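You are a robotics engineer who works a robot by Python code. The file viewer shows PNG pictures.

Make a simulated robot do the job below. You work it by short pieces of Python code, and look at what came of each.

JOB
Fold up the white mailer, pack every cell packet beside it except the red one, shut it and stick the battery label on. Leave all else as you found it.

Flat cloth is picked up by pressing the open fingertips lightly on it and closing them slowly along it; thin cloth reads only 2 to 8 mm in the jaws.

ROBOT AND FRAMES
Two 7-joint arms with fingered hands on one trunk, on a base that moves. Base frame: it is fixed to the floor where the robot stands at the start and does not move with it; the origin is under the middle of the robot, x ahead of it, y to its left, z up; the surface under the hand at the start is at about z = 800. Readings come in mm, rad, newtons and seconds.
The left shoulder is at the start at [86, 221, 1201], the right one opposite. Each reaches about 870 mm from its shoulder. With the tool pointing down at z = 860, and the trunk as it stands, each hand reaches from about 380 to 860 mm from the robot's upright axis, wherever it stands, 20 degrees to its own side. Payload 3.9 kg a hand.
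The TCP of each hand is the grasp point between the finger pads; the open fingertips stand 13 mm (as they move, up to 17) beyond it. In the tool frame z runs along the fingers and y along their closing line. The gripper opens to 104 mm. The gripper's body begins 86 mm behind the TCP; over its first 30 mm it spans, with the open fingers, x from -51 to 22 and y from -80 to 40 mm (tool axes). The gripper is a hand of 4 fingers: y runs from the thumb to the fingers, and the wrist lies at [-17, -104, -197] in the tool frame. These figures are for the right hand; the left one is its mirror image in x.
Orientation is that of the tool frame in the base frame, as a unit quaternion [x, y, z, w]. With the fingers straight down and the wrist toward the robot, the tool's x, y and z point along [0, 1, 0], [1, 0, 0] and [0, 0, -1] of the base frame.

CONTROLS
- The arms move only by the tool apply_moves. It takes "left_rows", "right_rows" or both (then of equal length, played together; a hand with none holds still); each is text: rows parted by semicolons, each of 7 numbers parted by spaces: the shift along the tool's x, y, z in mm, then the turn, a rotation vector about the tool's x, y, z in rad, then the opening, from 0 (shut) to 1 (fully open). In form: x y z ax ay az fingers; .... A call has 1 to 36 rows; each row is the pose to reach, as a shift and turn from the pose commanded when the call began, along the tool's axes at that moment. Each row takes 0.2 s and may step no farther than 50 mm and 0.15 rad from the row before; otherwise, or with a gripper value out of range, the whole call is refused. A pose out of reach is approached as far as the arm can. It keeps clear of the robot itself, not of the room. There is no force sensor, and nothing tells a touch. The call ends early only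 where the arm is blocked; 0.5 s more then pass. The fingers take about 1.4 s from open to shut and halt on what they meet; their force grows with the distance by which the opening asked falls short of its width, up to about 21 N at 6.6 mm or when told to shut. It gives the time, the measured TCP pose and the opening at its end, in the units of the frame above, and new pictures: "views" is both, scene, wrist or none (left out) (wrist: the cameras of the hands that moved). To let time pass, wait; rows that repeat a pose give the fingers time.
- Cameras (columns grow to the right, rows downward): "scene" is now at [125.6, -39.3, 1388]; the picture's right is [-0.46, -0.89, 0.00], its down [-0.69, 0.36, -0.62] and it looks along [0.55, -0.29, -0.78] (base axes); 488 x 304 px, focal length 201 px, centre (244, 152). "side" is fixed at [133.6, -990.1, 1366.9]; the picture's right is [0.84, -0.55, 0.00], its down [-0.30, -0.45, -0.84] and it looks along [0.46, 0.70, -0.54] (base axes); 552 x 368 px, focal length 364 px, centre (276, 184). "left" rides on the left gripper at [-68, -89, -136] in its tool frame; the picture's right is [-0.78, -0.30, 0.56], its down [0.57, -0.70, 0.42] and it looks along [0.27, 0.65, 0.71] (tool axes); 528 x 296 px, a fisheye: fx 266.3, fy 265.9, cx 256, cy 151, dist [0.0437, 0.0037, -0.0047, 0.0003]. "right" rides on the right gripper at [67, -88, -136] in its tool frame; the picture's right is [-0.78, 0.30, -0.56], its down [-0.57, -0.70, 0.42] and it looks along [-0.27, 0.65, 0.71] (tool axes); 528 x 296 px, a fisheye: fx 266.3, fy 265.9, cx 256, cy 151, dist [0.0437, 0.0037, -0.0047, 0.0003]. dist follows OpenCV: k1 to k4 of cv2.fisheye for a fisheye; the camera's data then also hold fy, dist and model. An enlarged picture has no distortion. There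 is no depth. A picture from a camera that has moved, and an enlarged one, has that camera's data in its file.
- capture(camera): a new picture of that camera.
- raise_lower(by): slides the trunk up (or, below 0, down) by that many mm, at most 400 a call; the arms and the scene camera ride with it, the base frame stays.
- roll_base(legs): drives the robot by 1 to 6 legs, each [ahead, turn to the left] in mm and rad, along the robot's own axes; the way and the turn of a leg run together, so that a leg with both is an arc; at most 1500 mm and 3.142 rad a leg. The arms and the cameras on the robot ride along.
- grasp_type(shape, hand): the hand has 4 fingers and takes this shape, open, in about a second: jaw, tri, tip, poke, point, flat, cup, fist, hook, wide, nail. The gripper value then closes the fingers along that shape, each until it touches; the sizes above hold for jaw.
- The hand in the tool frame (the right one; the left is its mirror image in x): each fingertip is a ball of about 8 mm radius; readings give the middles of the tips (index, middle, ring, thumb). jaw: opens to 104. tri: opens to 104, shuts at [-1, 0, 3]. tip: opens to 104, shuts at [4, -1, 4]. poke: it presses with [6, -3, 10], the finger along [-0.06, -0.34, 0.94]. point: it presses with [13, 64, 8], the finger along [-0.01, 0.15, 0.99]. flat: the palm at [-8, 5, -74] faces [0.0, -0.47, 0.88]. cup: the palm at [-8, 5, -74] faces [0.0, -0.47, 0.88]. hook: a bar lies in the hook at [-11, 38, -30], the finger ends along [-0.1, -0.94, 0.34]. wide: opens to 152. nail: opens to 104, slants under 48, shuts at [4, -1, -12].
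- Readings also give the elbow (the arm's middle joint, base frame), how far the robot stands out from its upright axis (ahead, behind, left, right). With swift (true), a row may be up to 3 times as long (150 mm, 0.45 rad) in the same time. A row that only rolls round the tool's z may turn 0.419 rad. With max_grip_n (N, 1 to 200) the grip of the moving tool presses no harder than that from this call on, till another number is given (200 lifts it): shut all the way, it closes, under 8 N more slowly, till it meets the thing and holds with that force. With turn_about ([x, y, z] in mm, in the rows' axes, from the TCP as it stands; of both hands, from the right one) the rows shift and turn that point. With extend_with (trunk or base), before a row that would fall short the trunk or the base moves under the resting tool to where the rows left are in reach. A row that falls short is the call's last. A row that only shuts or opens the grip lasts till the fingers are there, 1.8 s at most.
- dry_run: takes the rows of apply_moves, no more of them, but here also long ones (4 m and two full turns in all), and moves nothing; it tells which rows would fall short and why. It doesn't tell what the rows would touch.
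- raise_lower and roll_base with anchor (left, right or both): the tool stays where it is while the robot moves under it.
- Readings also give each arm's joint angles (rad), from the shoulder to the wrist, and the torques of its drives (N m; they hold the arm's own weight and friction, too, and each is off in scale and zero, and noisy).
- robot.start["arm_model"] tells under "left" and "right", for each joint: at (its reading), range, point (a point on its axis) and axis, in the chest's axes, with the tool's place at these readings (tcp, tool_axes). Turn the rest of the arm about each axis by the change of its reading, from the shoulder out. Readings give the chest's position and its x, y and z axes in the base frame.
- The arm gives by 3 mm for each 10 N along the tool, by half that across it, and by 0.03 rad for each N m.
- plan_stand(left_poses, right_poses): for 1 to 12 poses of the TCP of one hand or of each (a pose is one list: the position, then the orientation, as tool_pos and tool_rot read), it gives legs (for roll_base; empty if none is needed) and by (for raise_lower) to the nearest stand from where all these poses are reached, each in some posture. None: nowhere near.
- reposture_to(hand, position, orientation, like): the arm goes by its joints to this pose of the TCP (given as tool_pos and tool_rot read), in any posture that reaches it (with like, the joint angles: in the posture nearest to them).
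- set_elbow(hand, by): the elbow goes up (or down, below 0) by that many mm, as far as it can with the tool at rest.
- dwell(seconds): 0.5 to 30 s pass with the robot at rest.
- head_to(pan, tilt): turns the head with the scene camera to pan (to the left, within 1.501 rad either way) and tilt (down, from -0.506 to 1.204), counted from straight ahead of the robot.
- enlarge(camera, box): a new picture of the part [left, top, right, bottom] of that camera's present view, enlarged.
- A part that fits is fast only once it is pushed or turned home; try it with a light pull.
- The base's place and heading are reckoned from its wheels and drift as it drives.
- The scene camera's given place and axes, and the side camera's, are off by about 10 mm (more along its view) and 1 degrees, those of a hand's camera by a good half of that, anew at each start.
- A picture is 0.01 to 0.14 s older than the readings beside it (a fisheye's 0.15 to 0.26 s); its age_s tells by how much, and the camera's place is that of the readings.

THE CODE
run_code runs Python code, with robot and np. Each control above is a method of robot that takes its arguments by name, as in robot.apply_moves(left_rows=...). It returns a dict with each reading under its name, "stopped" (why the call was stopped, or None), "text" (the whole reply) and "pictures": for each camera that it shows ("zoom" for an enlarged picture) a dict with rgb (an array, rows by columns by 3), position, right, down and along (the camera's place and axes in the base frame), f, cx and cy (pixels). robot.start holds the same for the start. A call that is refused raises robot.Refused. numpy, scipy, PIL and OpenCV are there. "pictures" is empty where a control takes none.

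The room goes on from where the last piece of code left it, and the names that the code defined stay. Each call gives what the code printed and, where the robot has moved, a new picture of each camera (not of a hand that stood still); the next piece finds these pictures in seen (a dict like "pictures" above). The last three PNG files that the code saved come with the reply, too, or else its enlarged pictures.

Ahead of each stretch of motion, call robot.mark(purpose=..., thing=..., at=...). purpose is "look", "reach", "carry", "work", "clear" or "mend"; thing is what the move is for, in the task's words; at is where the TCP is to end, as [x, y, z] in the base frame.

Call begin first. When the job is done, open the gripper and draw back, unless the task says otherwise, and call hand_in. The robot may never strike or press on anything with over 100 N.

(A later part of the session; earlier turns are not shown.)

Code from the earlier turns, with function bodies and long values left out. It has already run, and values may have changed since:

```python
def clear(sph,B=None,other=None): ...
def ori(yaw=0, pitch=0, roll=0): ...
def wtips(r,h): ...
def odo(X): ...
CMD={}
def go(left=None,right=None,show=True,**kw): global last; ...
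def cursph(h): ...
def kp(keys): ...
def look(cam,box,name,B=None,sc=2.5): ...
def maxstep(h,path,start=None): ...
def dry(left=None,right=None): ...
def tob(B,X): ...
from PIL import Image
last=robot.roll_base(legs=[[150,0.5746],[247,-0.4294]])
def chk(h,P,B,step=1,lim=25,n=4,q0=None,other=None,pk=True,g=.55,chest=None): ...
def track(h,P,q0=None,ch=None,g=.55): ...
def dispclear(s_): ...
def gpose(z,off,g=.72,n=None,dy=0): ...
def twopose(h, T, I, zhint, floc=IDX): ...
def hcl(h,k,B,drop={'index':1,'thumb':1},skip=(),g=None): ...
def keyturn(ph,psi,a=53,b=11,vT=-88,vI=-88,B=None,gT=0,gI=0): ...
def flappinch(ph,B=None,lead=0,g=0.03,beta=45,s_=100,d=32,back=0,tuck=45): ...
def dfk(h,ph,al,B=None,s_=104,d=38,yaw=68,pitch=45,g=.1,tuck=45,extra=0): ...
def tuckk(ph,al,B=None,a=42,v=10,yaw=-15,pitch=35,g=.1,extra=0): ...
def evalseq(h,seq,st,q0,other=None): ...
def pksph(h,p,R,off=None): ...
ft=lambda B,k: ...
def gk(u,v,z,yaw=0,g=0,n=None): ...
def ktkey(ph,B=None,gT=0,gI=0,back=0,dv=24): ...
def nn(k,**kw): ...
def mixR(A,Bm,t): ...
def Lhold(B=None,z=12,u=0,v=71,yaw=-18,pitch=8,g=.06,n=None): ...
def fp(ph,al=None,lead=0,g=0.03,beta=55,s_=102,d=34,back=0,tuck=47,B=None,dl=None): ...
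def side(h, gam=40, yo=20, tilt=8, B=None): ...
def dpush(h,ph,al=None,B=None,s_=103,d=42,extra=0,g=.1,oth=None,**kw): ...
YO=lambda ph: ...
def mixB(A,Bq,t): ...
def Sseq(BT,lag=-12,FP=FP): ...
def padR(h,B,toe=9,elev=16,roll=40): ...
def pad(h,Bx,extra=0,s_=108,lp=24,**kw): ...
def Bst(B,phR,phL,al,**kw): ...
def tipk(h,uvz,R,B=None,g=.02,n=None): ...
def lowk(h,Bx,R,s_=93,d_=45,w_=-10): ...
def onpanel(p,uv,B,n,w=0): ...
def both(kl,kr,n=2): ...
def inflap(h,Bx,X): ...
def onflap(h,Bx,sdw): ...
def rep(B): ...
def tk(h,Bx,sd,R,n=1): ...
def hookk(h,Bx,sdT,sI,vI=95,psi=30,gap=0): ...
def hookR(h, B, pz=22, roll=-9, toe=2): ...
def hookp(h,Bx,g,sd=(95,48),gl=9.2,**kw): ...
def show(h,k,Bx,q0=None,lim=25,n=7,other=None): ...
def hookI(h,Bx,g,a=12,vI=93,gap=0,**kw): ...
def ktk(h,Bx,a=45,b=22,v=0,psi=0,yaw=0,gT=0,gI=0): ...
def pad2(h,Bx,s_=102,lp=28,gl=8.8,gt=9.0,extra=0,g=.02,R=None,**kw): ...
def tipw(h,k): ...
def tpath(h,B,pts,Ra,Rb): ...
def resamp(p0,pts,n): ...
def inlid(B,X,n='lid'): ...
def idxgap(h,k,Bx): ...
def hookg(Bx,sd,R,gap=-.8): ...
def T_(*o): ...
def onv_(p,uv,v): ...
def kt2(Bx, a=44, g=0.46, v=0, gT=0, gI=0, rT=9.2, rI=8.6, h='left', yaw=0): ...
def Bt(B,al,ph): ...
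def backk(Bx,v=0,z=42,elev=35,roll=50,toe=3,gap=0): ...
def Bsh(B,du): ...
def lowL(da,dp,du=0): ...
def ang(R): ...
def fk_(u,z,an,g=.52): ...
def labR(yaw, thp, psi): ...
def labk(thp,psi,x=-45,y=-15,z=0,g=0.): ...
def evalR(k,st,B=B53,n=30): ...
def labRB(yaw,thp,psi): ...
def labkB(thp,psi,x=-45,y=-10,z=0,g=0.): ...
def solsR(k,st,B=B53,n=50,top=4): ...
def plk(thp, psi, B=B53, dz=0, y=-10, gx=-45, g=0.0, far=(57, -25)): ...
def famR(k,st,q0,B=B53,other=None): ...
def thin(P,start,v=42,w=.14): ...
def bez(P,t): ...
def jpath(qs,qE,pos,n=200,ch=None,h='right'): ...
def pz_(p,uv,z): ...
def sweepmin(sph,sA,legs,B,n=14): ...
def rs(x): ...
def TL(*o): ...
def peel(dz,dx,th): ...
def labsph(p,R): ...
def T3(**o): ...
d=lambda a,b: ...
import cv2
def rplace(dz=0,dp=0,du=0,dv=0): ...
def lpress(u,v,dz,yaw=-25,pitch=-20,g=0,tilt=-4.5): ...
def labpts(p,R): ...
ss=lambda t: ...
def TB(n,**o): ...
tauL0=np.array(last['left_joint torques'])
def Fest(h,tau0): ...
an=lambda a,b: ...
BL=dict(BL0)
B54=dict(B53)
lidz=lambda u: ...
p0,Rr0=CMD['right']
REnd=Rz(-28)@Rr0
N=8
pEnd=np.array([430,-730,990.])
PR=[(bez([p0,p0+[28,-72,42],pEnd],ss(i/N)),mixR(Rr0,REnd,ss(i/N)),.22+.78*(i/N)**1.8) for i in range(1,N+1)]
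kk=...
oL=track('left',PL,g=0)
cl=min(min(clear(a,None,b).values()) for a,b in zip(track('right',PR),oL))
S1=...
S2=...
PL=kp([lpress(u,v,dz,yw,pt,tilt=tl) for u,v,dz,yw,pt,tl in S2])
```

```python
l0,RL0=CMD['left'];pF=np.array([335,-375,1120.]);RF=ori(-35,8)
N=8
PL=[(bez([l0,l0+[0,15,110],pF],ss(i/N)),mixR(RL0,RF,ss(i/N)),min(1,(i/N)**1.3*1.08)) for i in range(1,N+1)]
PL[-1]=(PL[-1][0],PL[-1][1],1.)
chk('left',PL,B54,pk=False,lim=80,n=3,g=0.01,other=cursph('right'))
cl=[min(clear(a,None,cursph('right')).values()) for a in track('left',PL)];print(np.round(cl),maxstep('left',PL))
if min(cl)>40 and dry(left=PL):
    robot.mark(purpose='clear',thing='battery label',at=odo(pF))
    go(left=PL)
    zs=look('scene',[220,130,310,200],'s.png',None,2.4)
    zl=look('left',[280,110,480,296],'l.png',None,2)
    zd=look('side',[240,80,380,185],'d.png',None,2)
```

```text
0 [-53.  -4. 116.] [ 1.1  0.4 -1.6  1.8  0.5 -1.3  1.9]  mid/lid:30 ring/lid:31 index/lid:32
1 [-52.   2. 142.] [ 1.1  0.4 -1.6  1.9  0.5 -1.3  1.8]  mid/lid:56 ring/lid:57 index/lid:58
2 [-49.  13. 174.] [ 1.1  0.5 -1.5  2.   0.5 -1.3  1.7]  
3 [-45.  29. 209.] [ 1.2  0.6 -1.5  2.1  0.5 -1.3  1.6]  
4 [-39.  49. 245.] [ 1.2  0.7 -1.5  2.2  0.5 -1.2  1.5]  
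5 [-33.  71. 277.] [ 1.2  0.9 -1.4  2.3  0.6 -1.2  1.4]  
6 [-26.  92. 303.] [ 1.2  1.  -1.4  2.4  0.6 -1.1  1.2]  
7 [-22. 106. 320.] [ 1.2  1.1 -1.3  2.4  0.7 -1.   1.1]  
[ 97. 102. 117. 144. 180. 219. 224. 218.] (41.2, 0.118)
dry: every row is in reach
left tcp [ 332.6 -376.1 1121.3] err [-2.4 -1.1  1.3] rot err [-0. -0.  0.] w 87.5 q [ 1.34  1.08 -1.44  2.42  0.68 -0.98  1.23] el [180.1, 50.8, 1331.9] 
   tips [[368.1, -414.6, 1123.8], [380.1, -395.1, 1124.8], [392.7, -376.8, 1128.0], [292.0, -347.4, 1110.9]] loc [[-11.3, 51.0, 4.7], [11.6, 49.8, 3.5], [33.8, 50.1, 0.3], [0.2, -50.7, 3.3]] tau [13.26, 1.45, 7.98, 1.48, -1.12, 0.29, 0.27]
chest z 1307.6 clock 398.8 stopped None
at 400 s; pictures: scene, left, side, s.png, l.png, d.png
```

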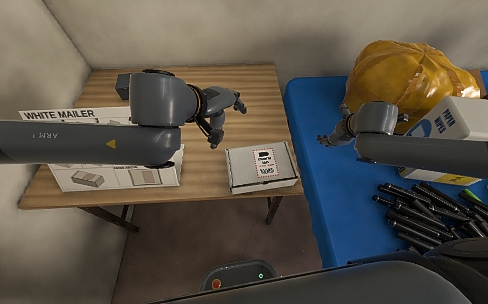

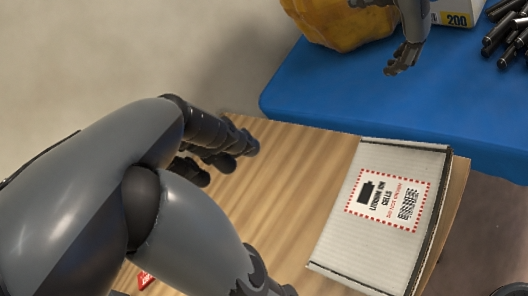

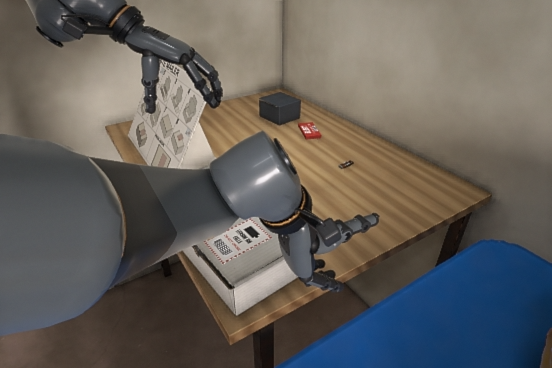

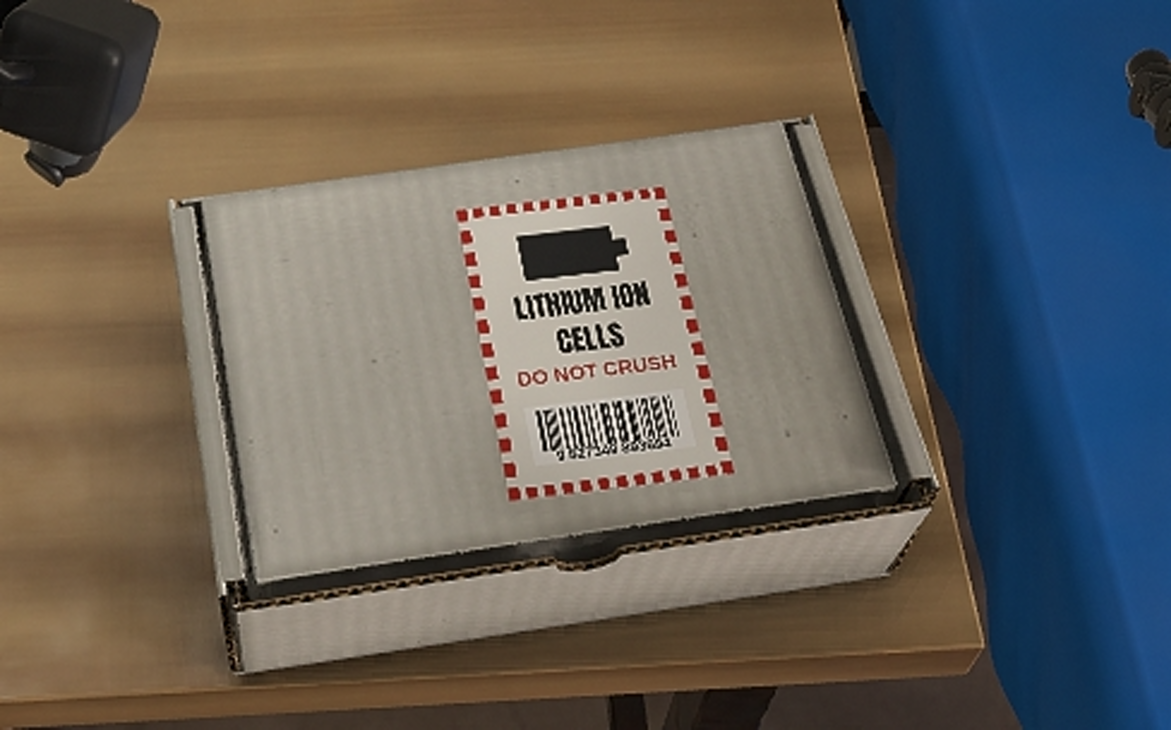

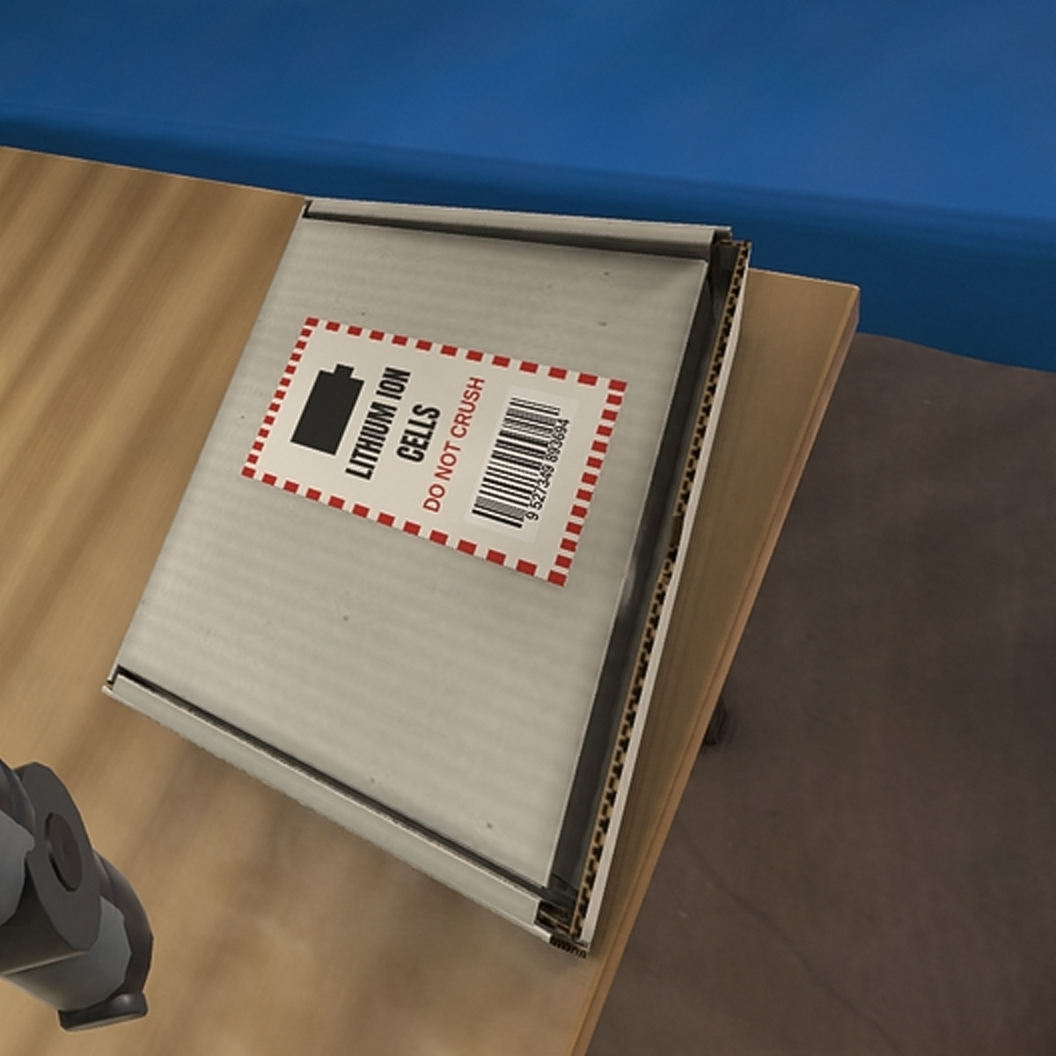

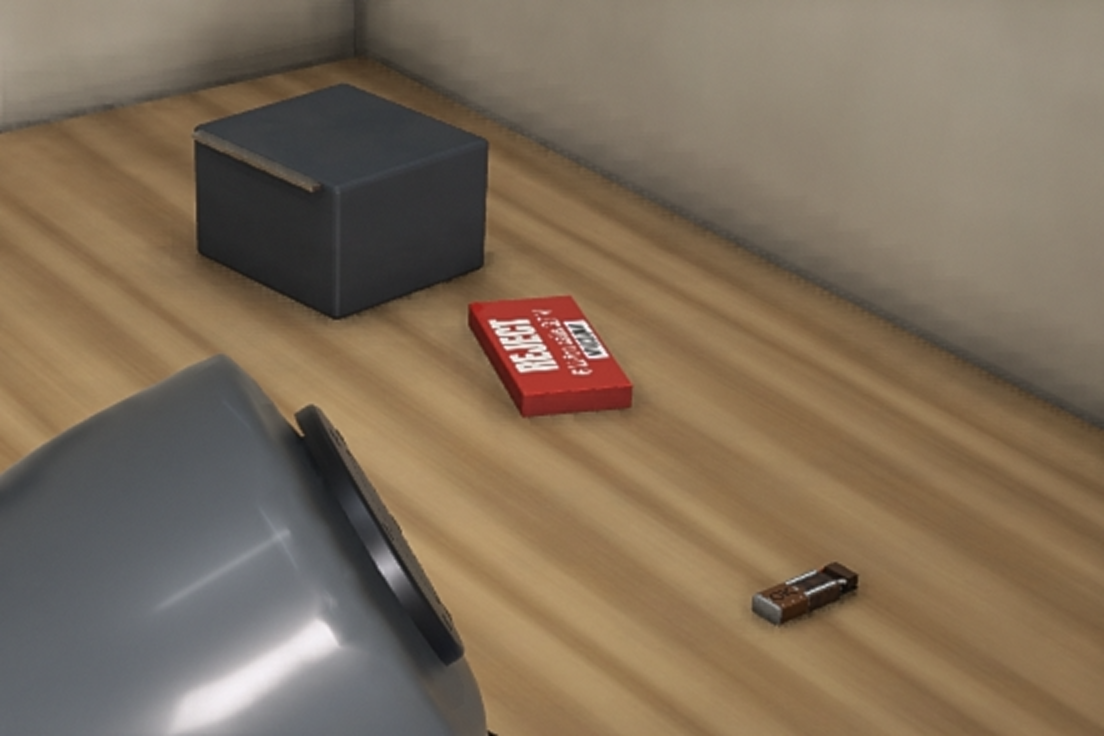

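```python
Hl=cv2.getPerspectiveTransform(np.float32([(202,201),(783,122),(893,484),(254,583)]),np.float32([(73.5,107.5),(73.5,-107.5),(-73.5,-107.5),(-73.5,107.5)]))
print('label corners on lid',cv2.perspectiveTransform(np.float32([[(455,210),(663,187),(734,473),(509,500)]]),Hl).round(1))
print('front-left foot',np.round(pz_(zs,(243/2.4,673/2.4),800),1),'table edge',np.round(pz_(zs,(243/2.4,683/2.4),800),1))
a=robot.start['pictures'].get('side');b=robot.capture(camera='side')['pictures']['side']
if a is not None:
    im=np.hstack([a['rgb'],b['rgb']]);Image.fromarray(im).resize((im.shape[1]*3//2,im.shape[0]*3//2),Image.LANCZOS).save('cmp.png')
r_=robot.capture(camera='scene');print(r_.get('left_gripper_width'),r_.get('right_gripper_width'))
```

```text
label corners on lid [[[ 55.4  18.6]
  [ 53.  -57.4]
  [-61.  -55.8]
  [-58.3  20.4]]]
front-left foot [ 443. -320.  800.] table edge [ 441.1 -320.   800. ]
None None
at 403 s; pictures: cmp.png
```

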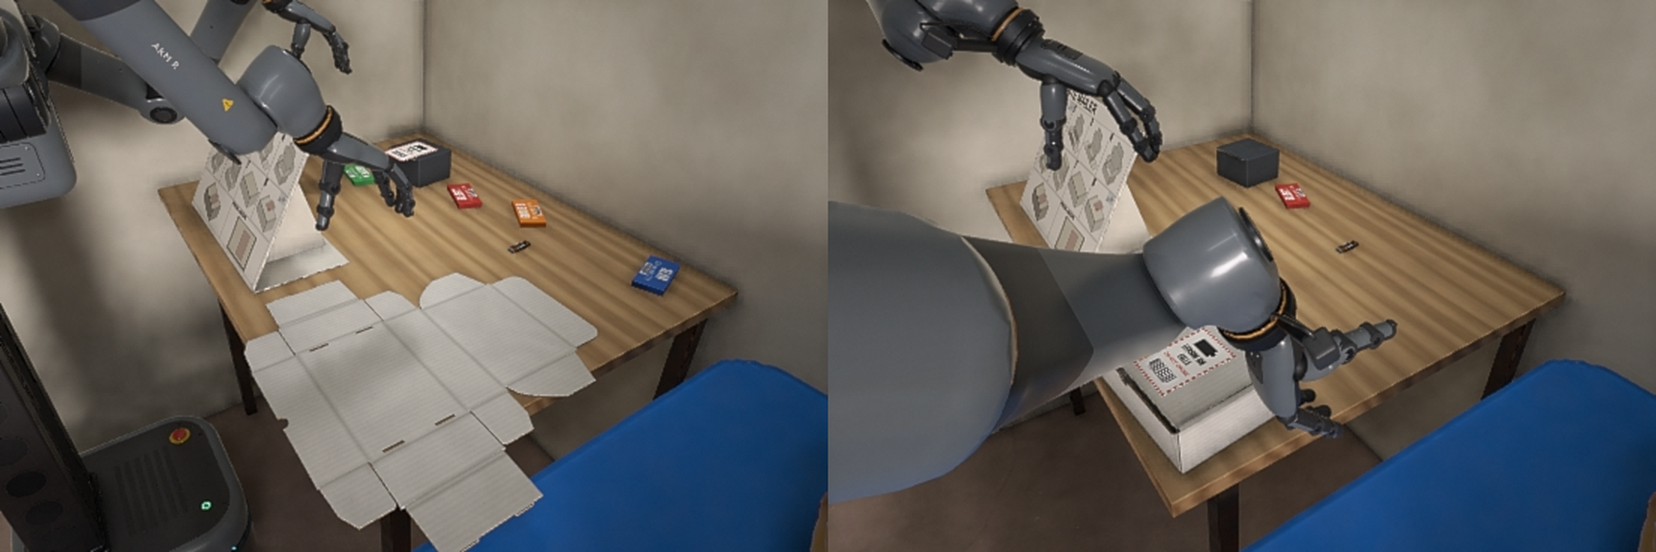

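```python
print('front-left foot',np.round(pz_(zs,(243,673),800),1),'front-right foot',np.round(pz_(zs,(888,576),800),1),'table corner',np.round(pz_(zs,(985,646),800),1),'edge left',np.round(pz_(zs,(100,692),800),1))
```

```text
front-left foot [ 277.8 -369.   800. ] front-right foot [ 297.7 -602.2  800. ] table corner [ 268.9 -631.   800. ] edge left [ 274.4 -318.9  800. ]
at 403 s; pictures: none, as the robot has not moved
```

Request:
hand_in()

```text
Handed in.
```

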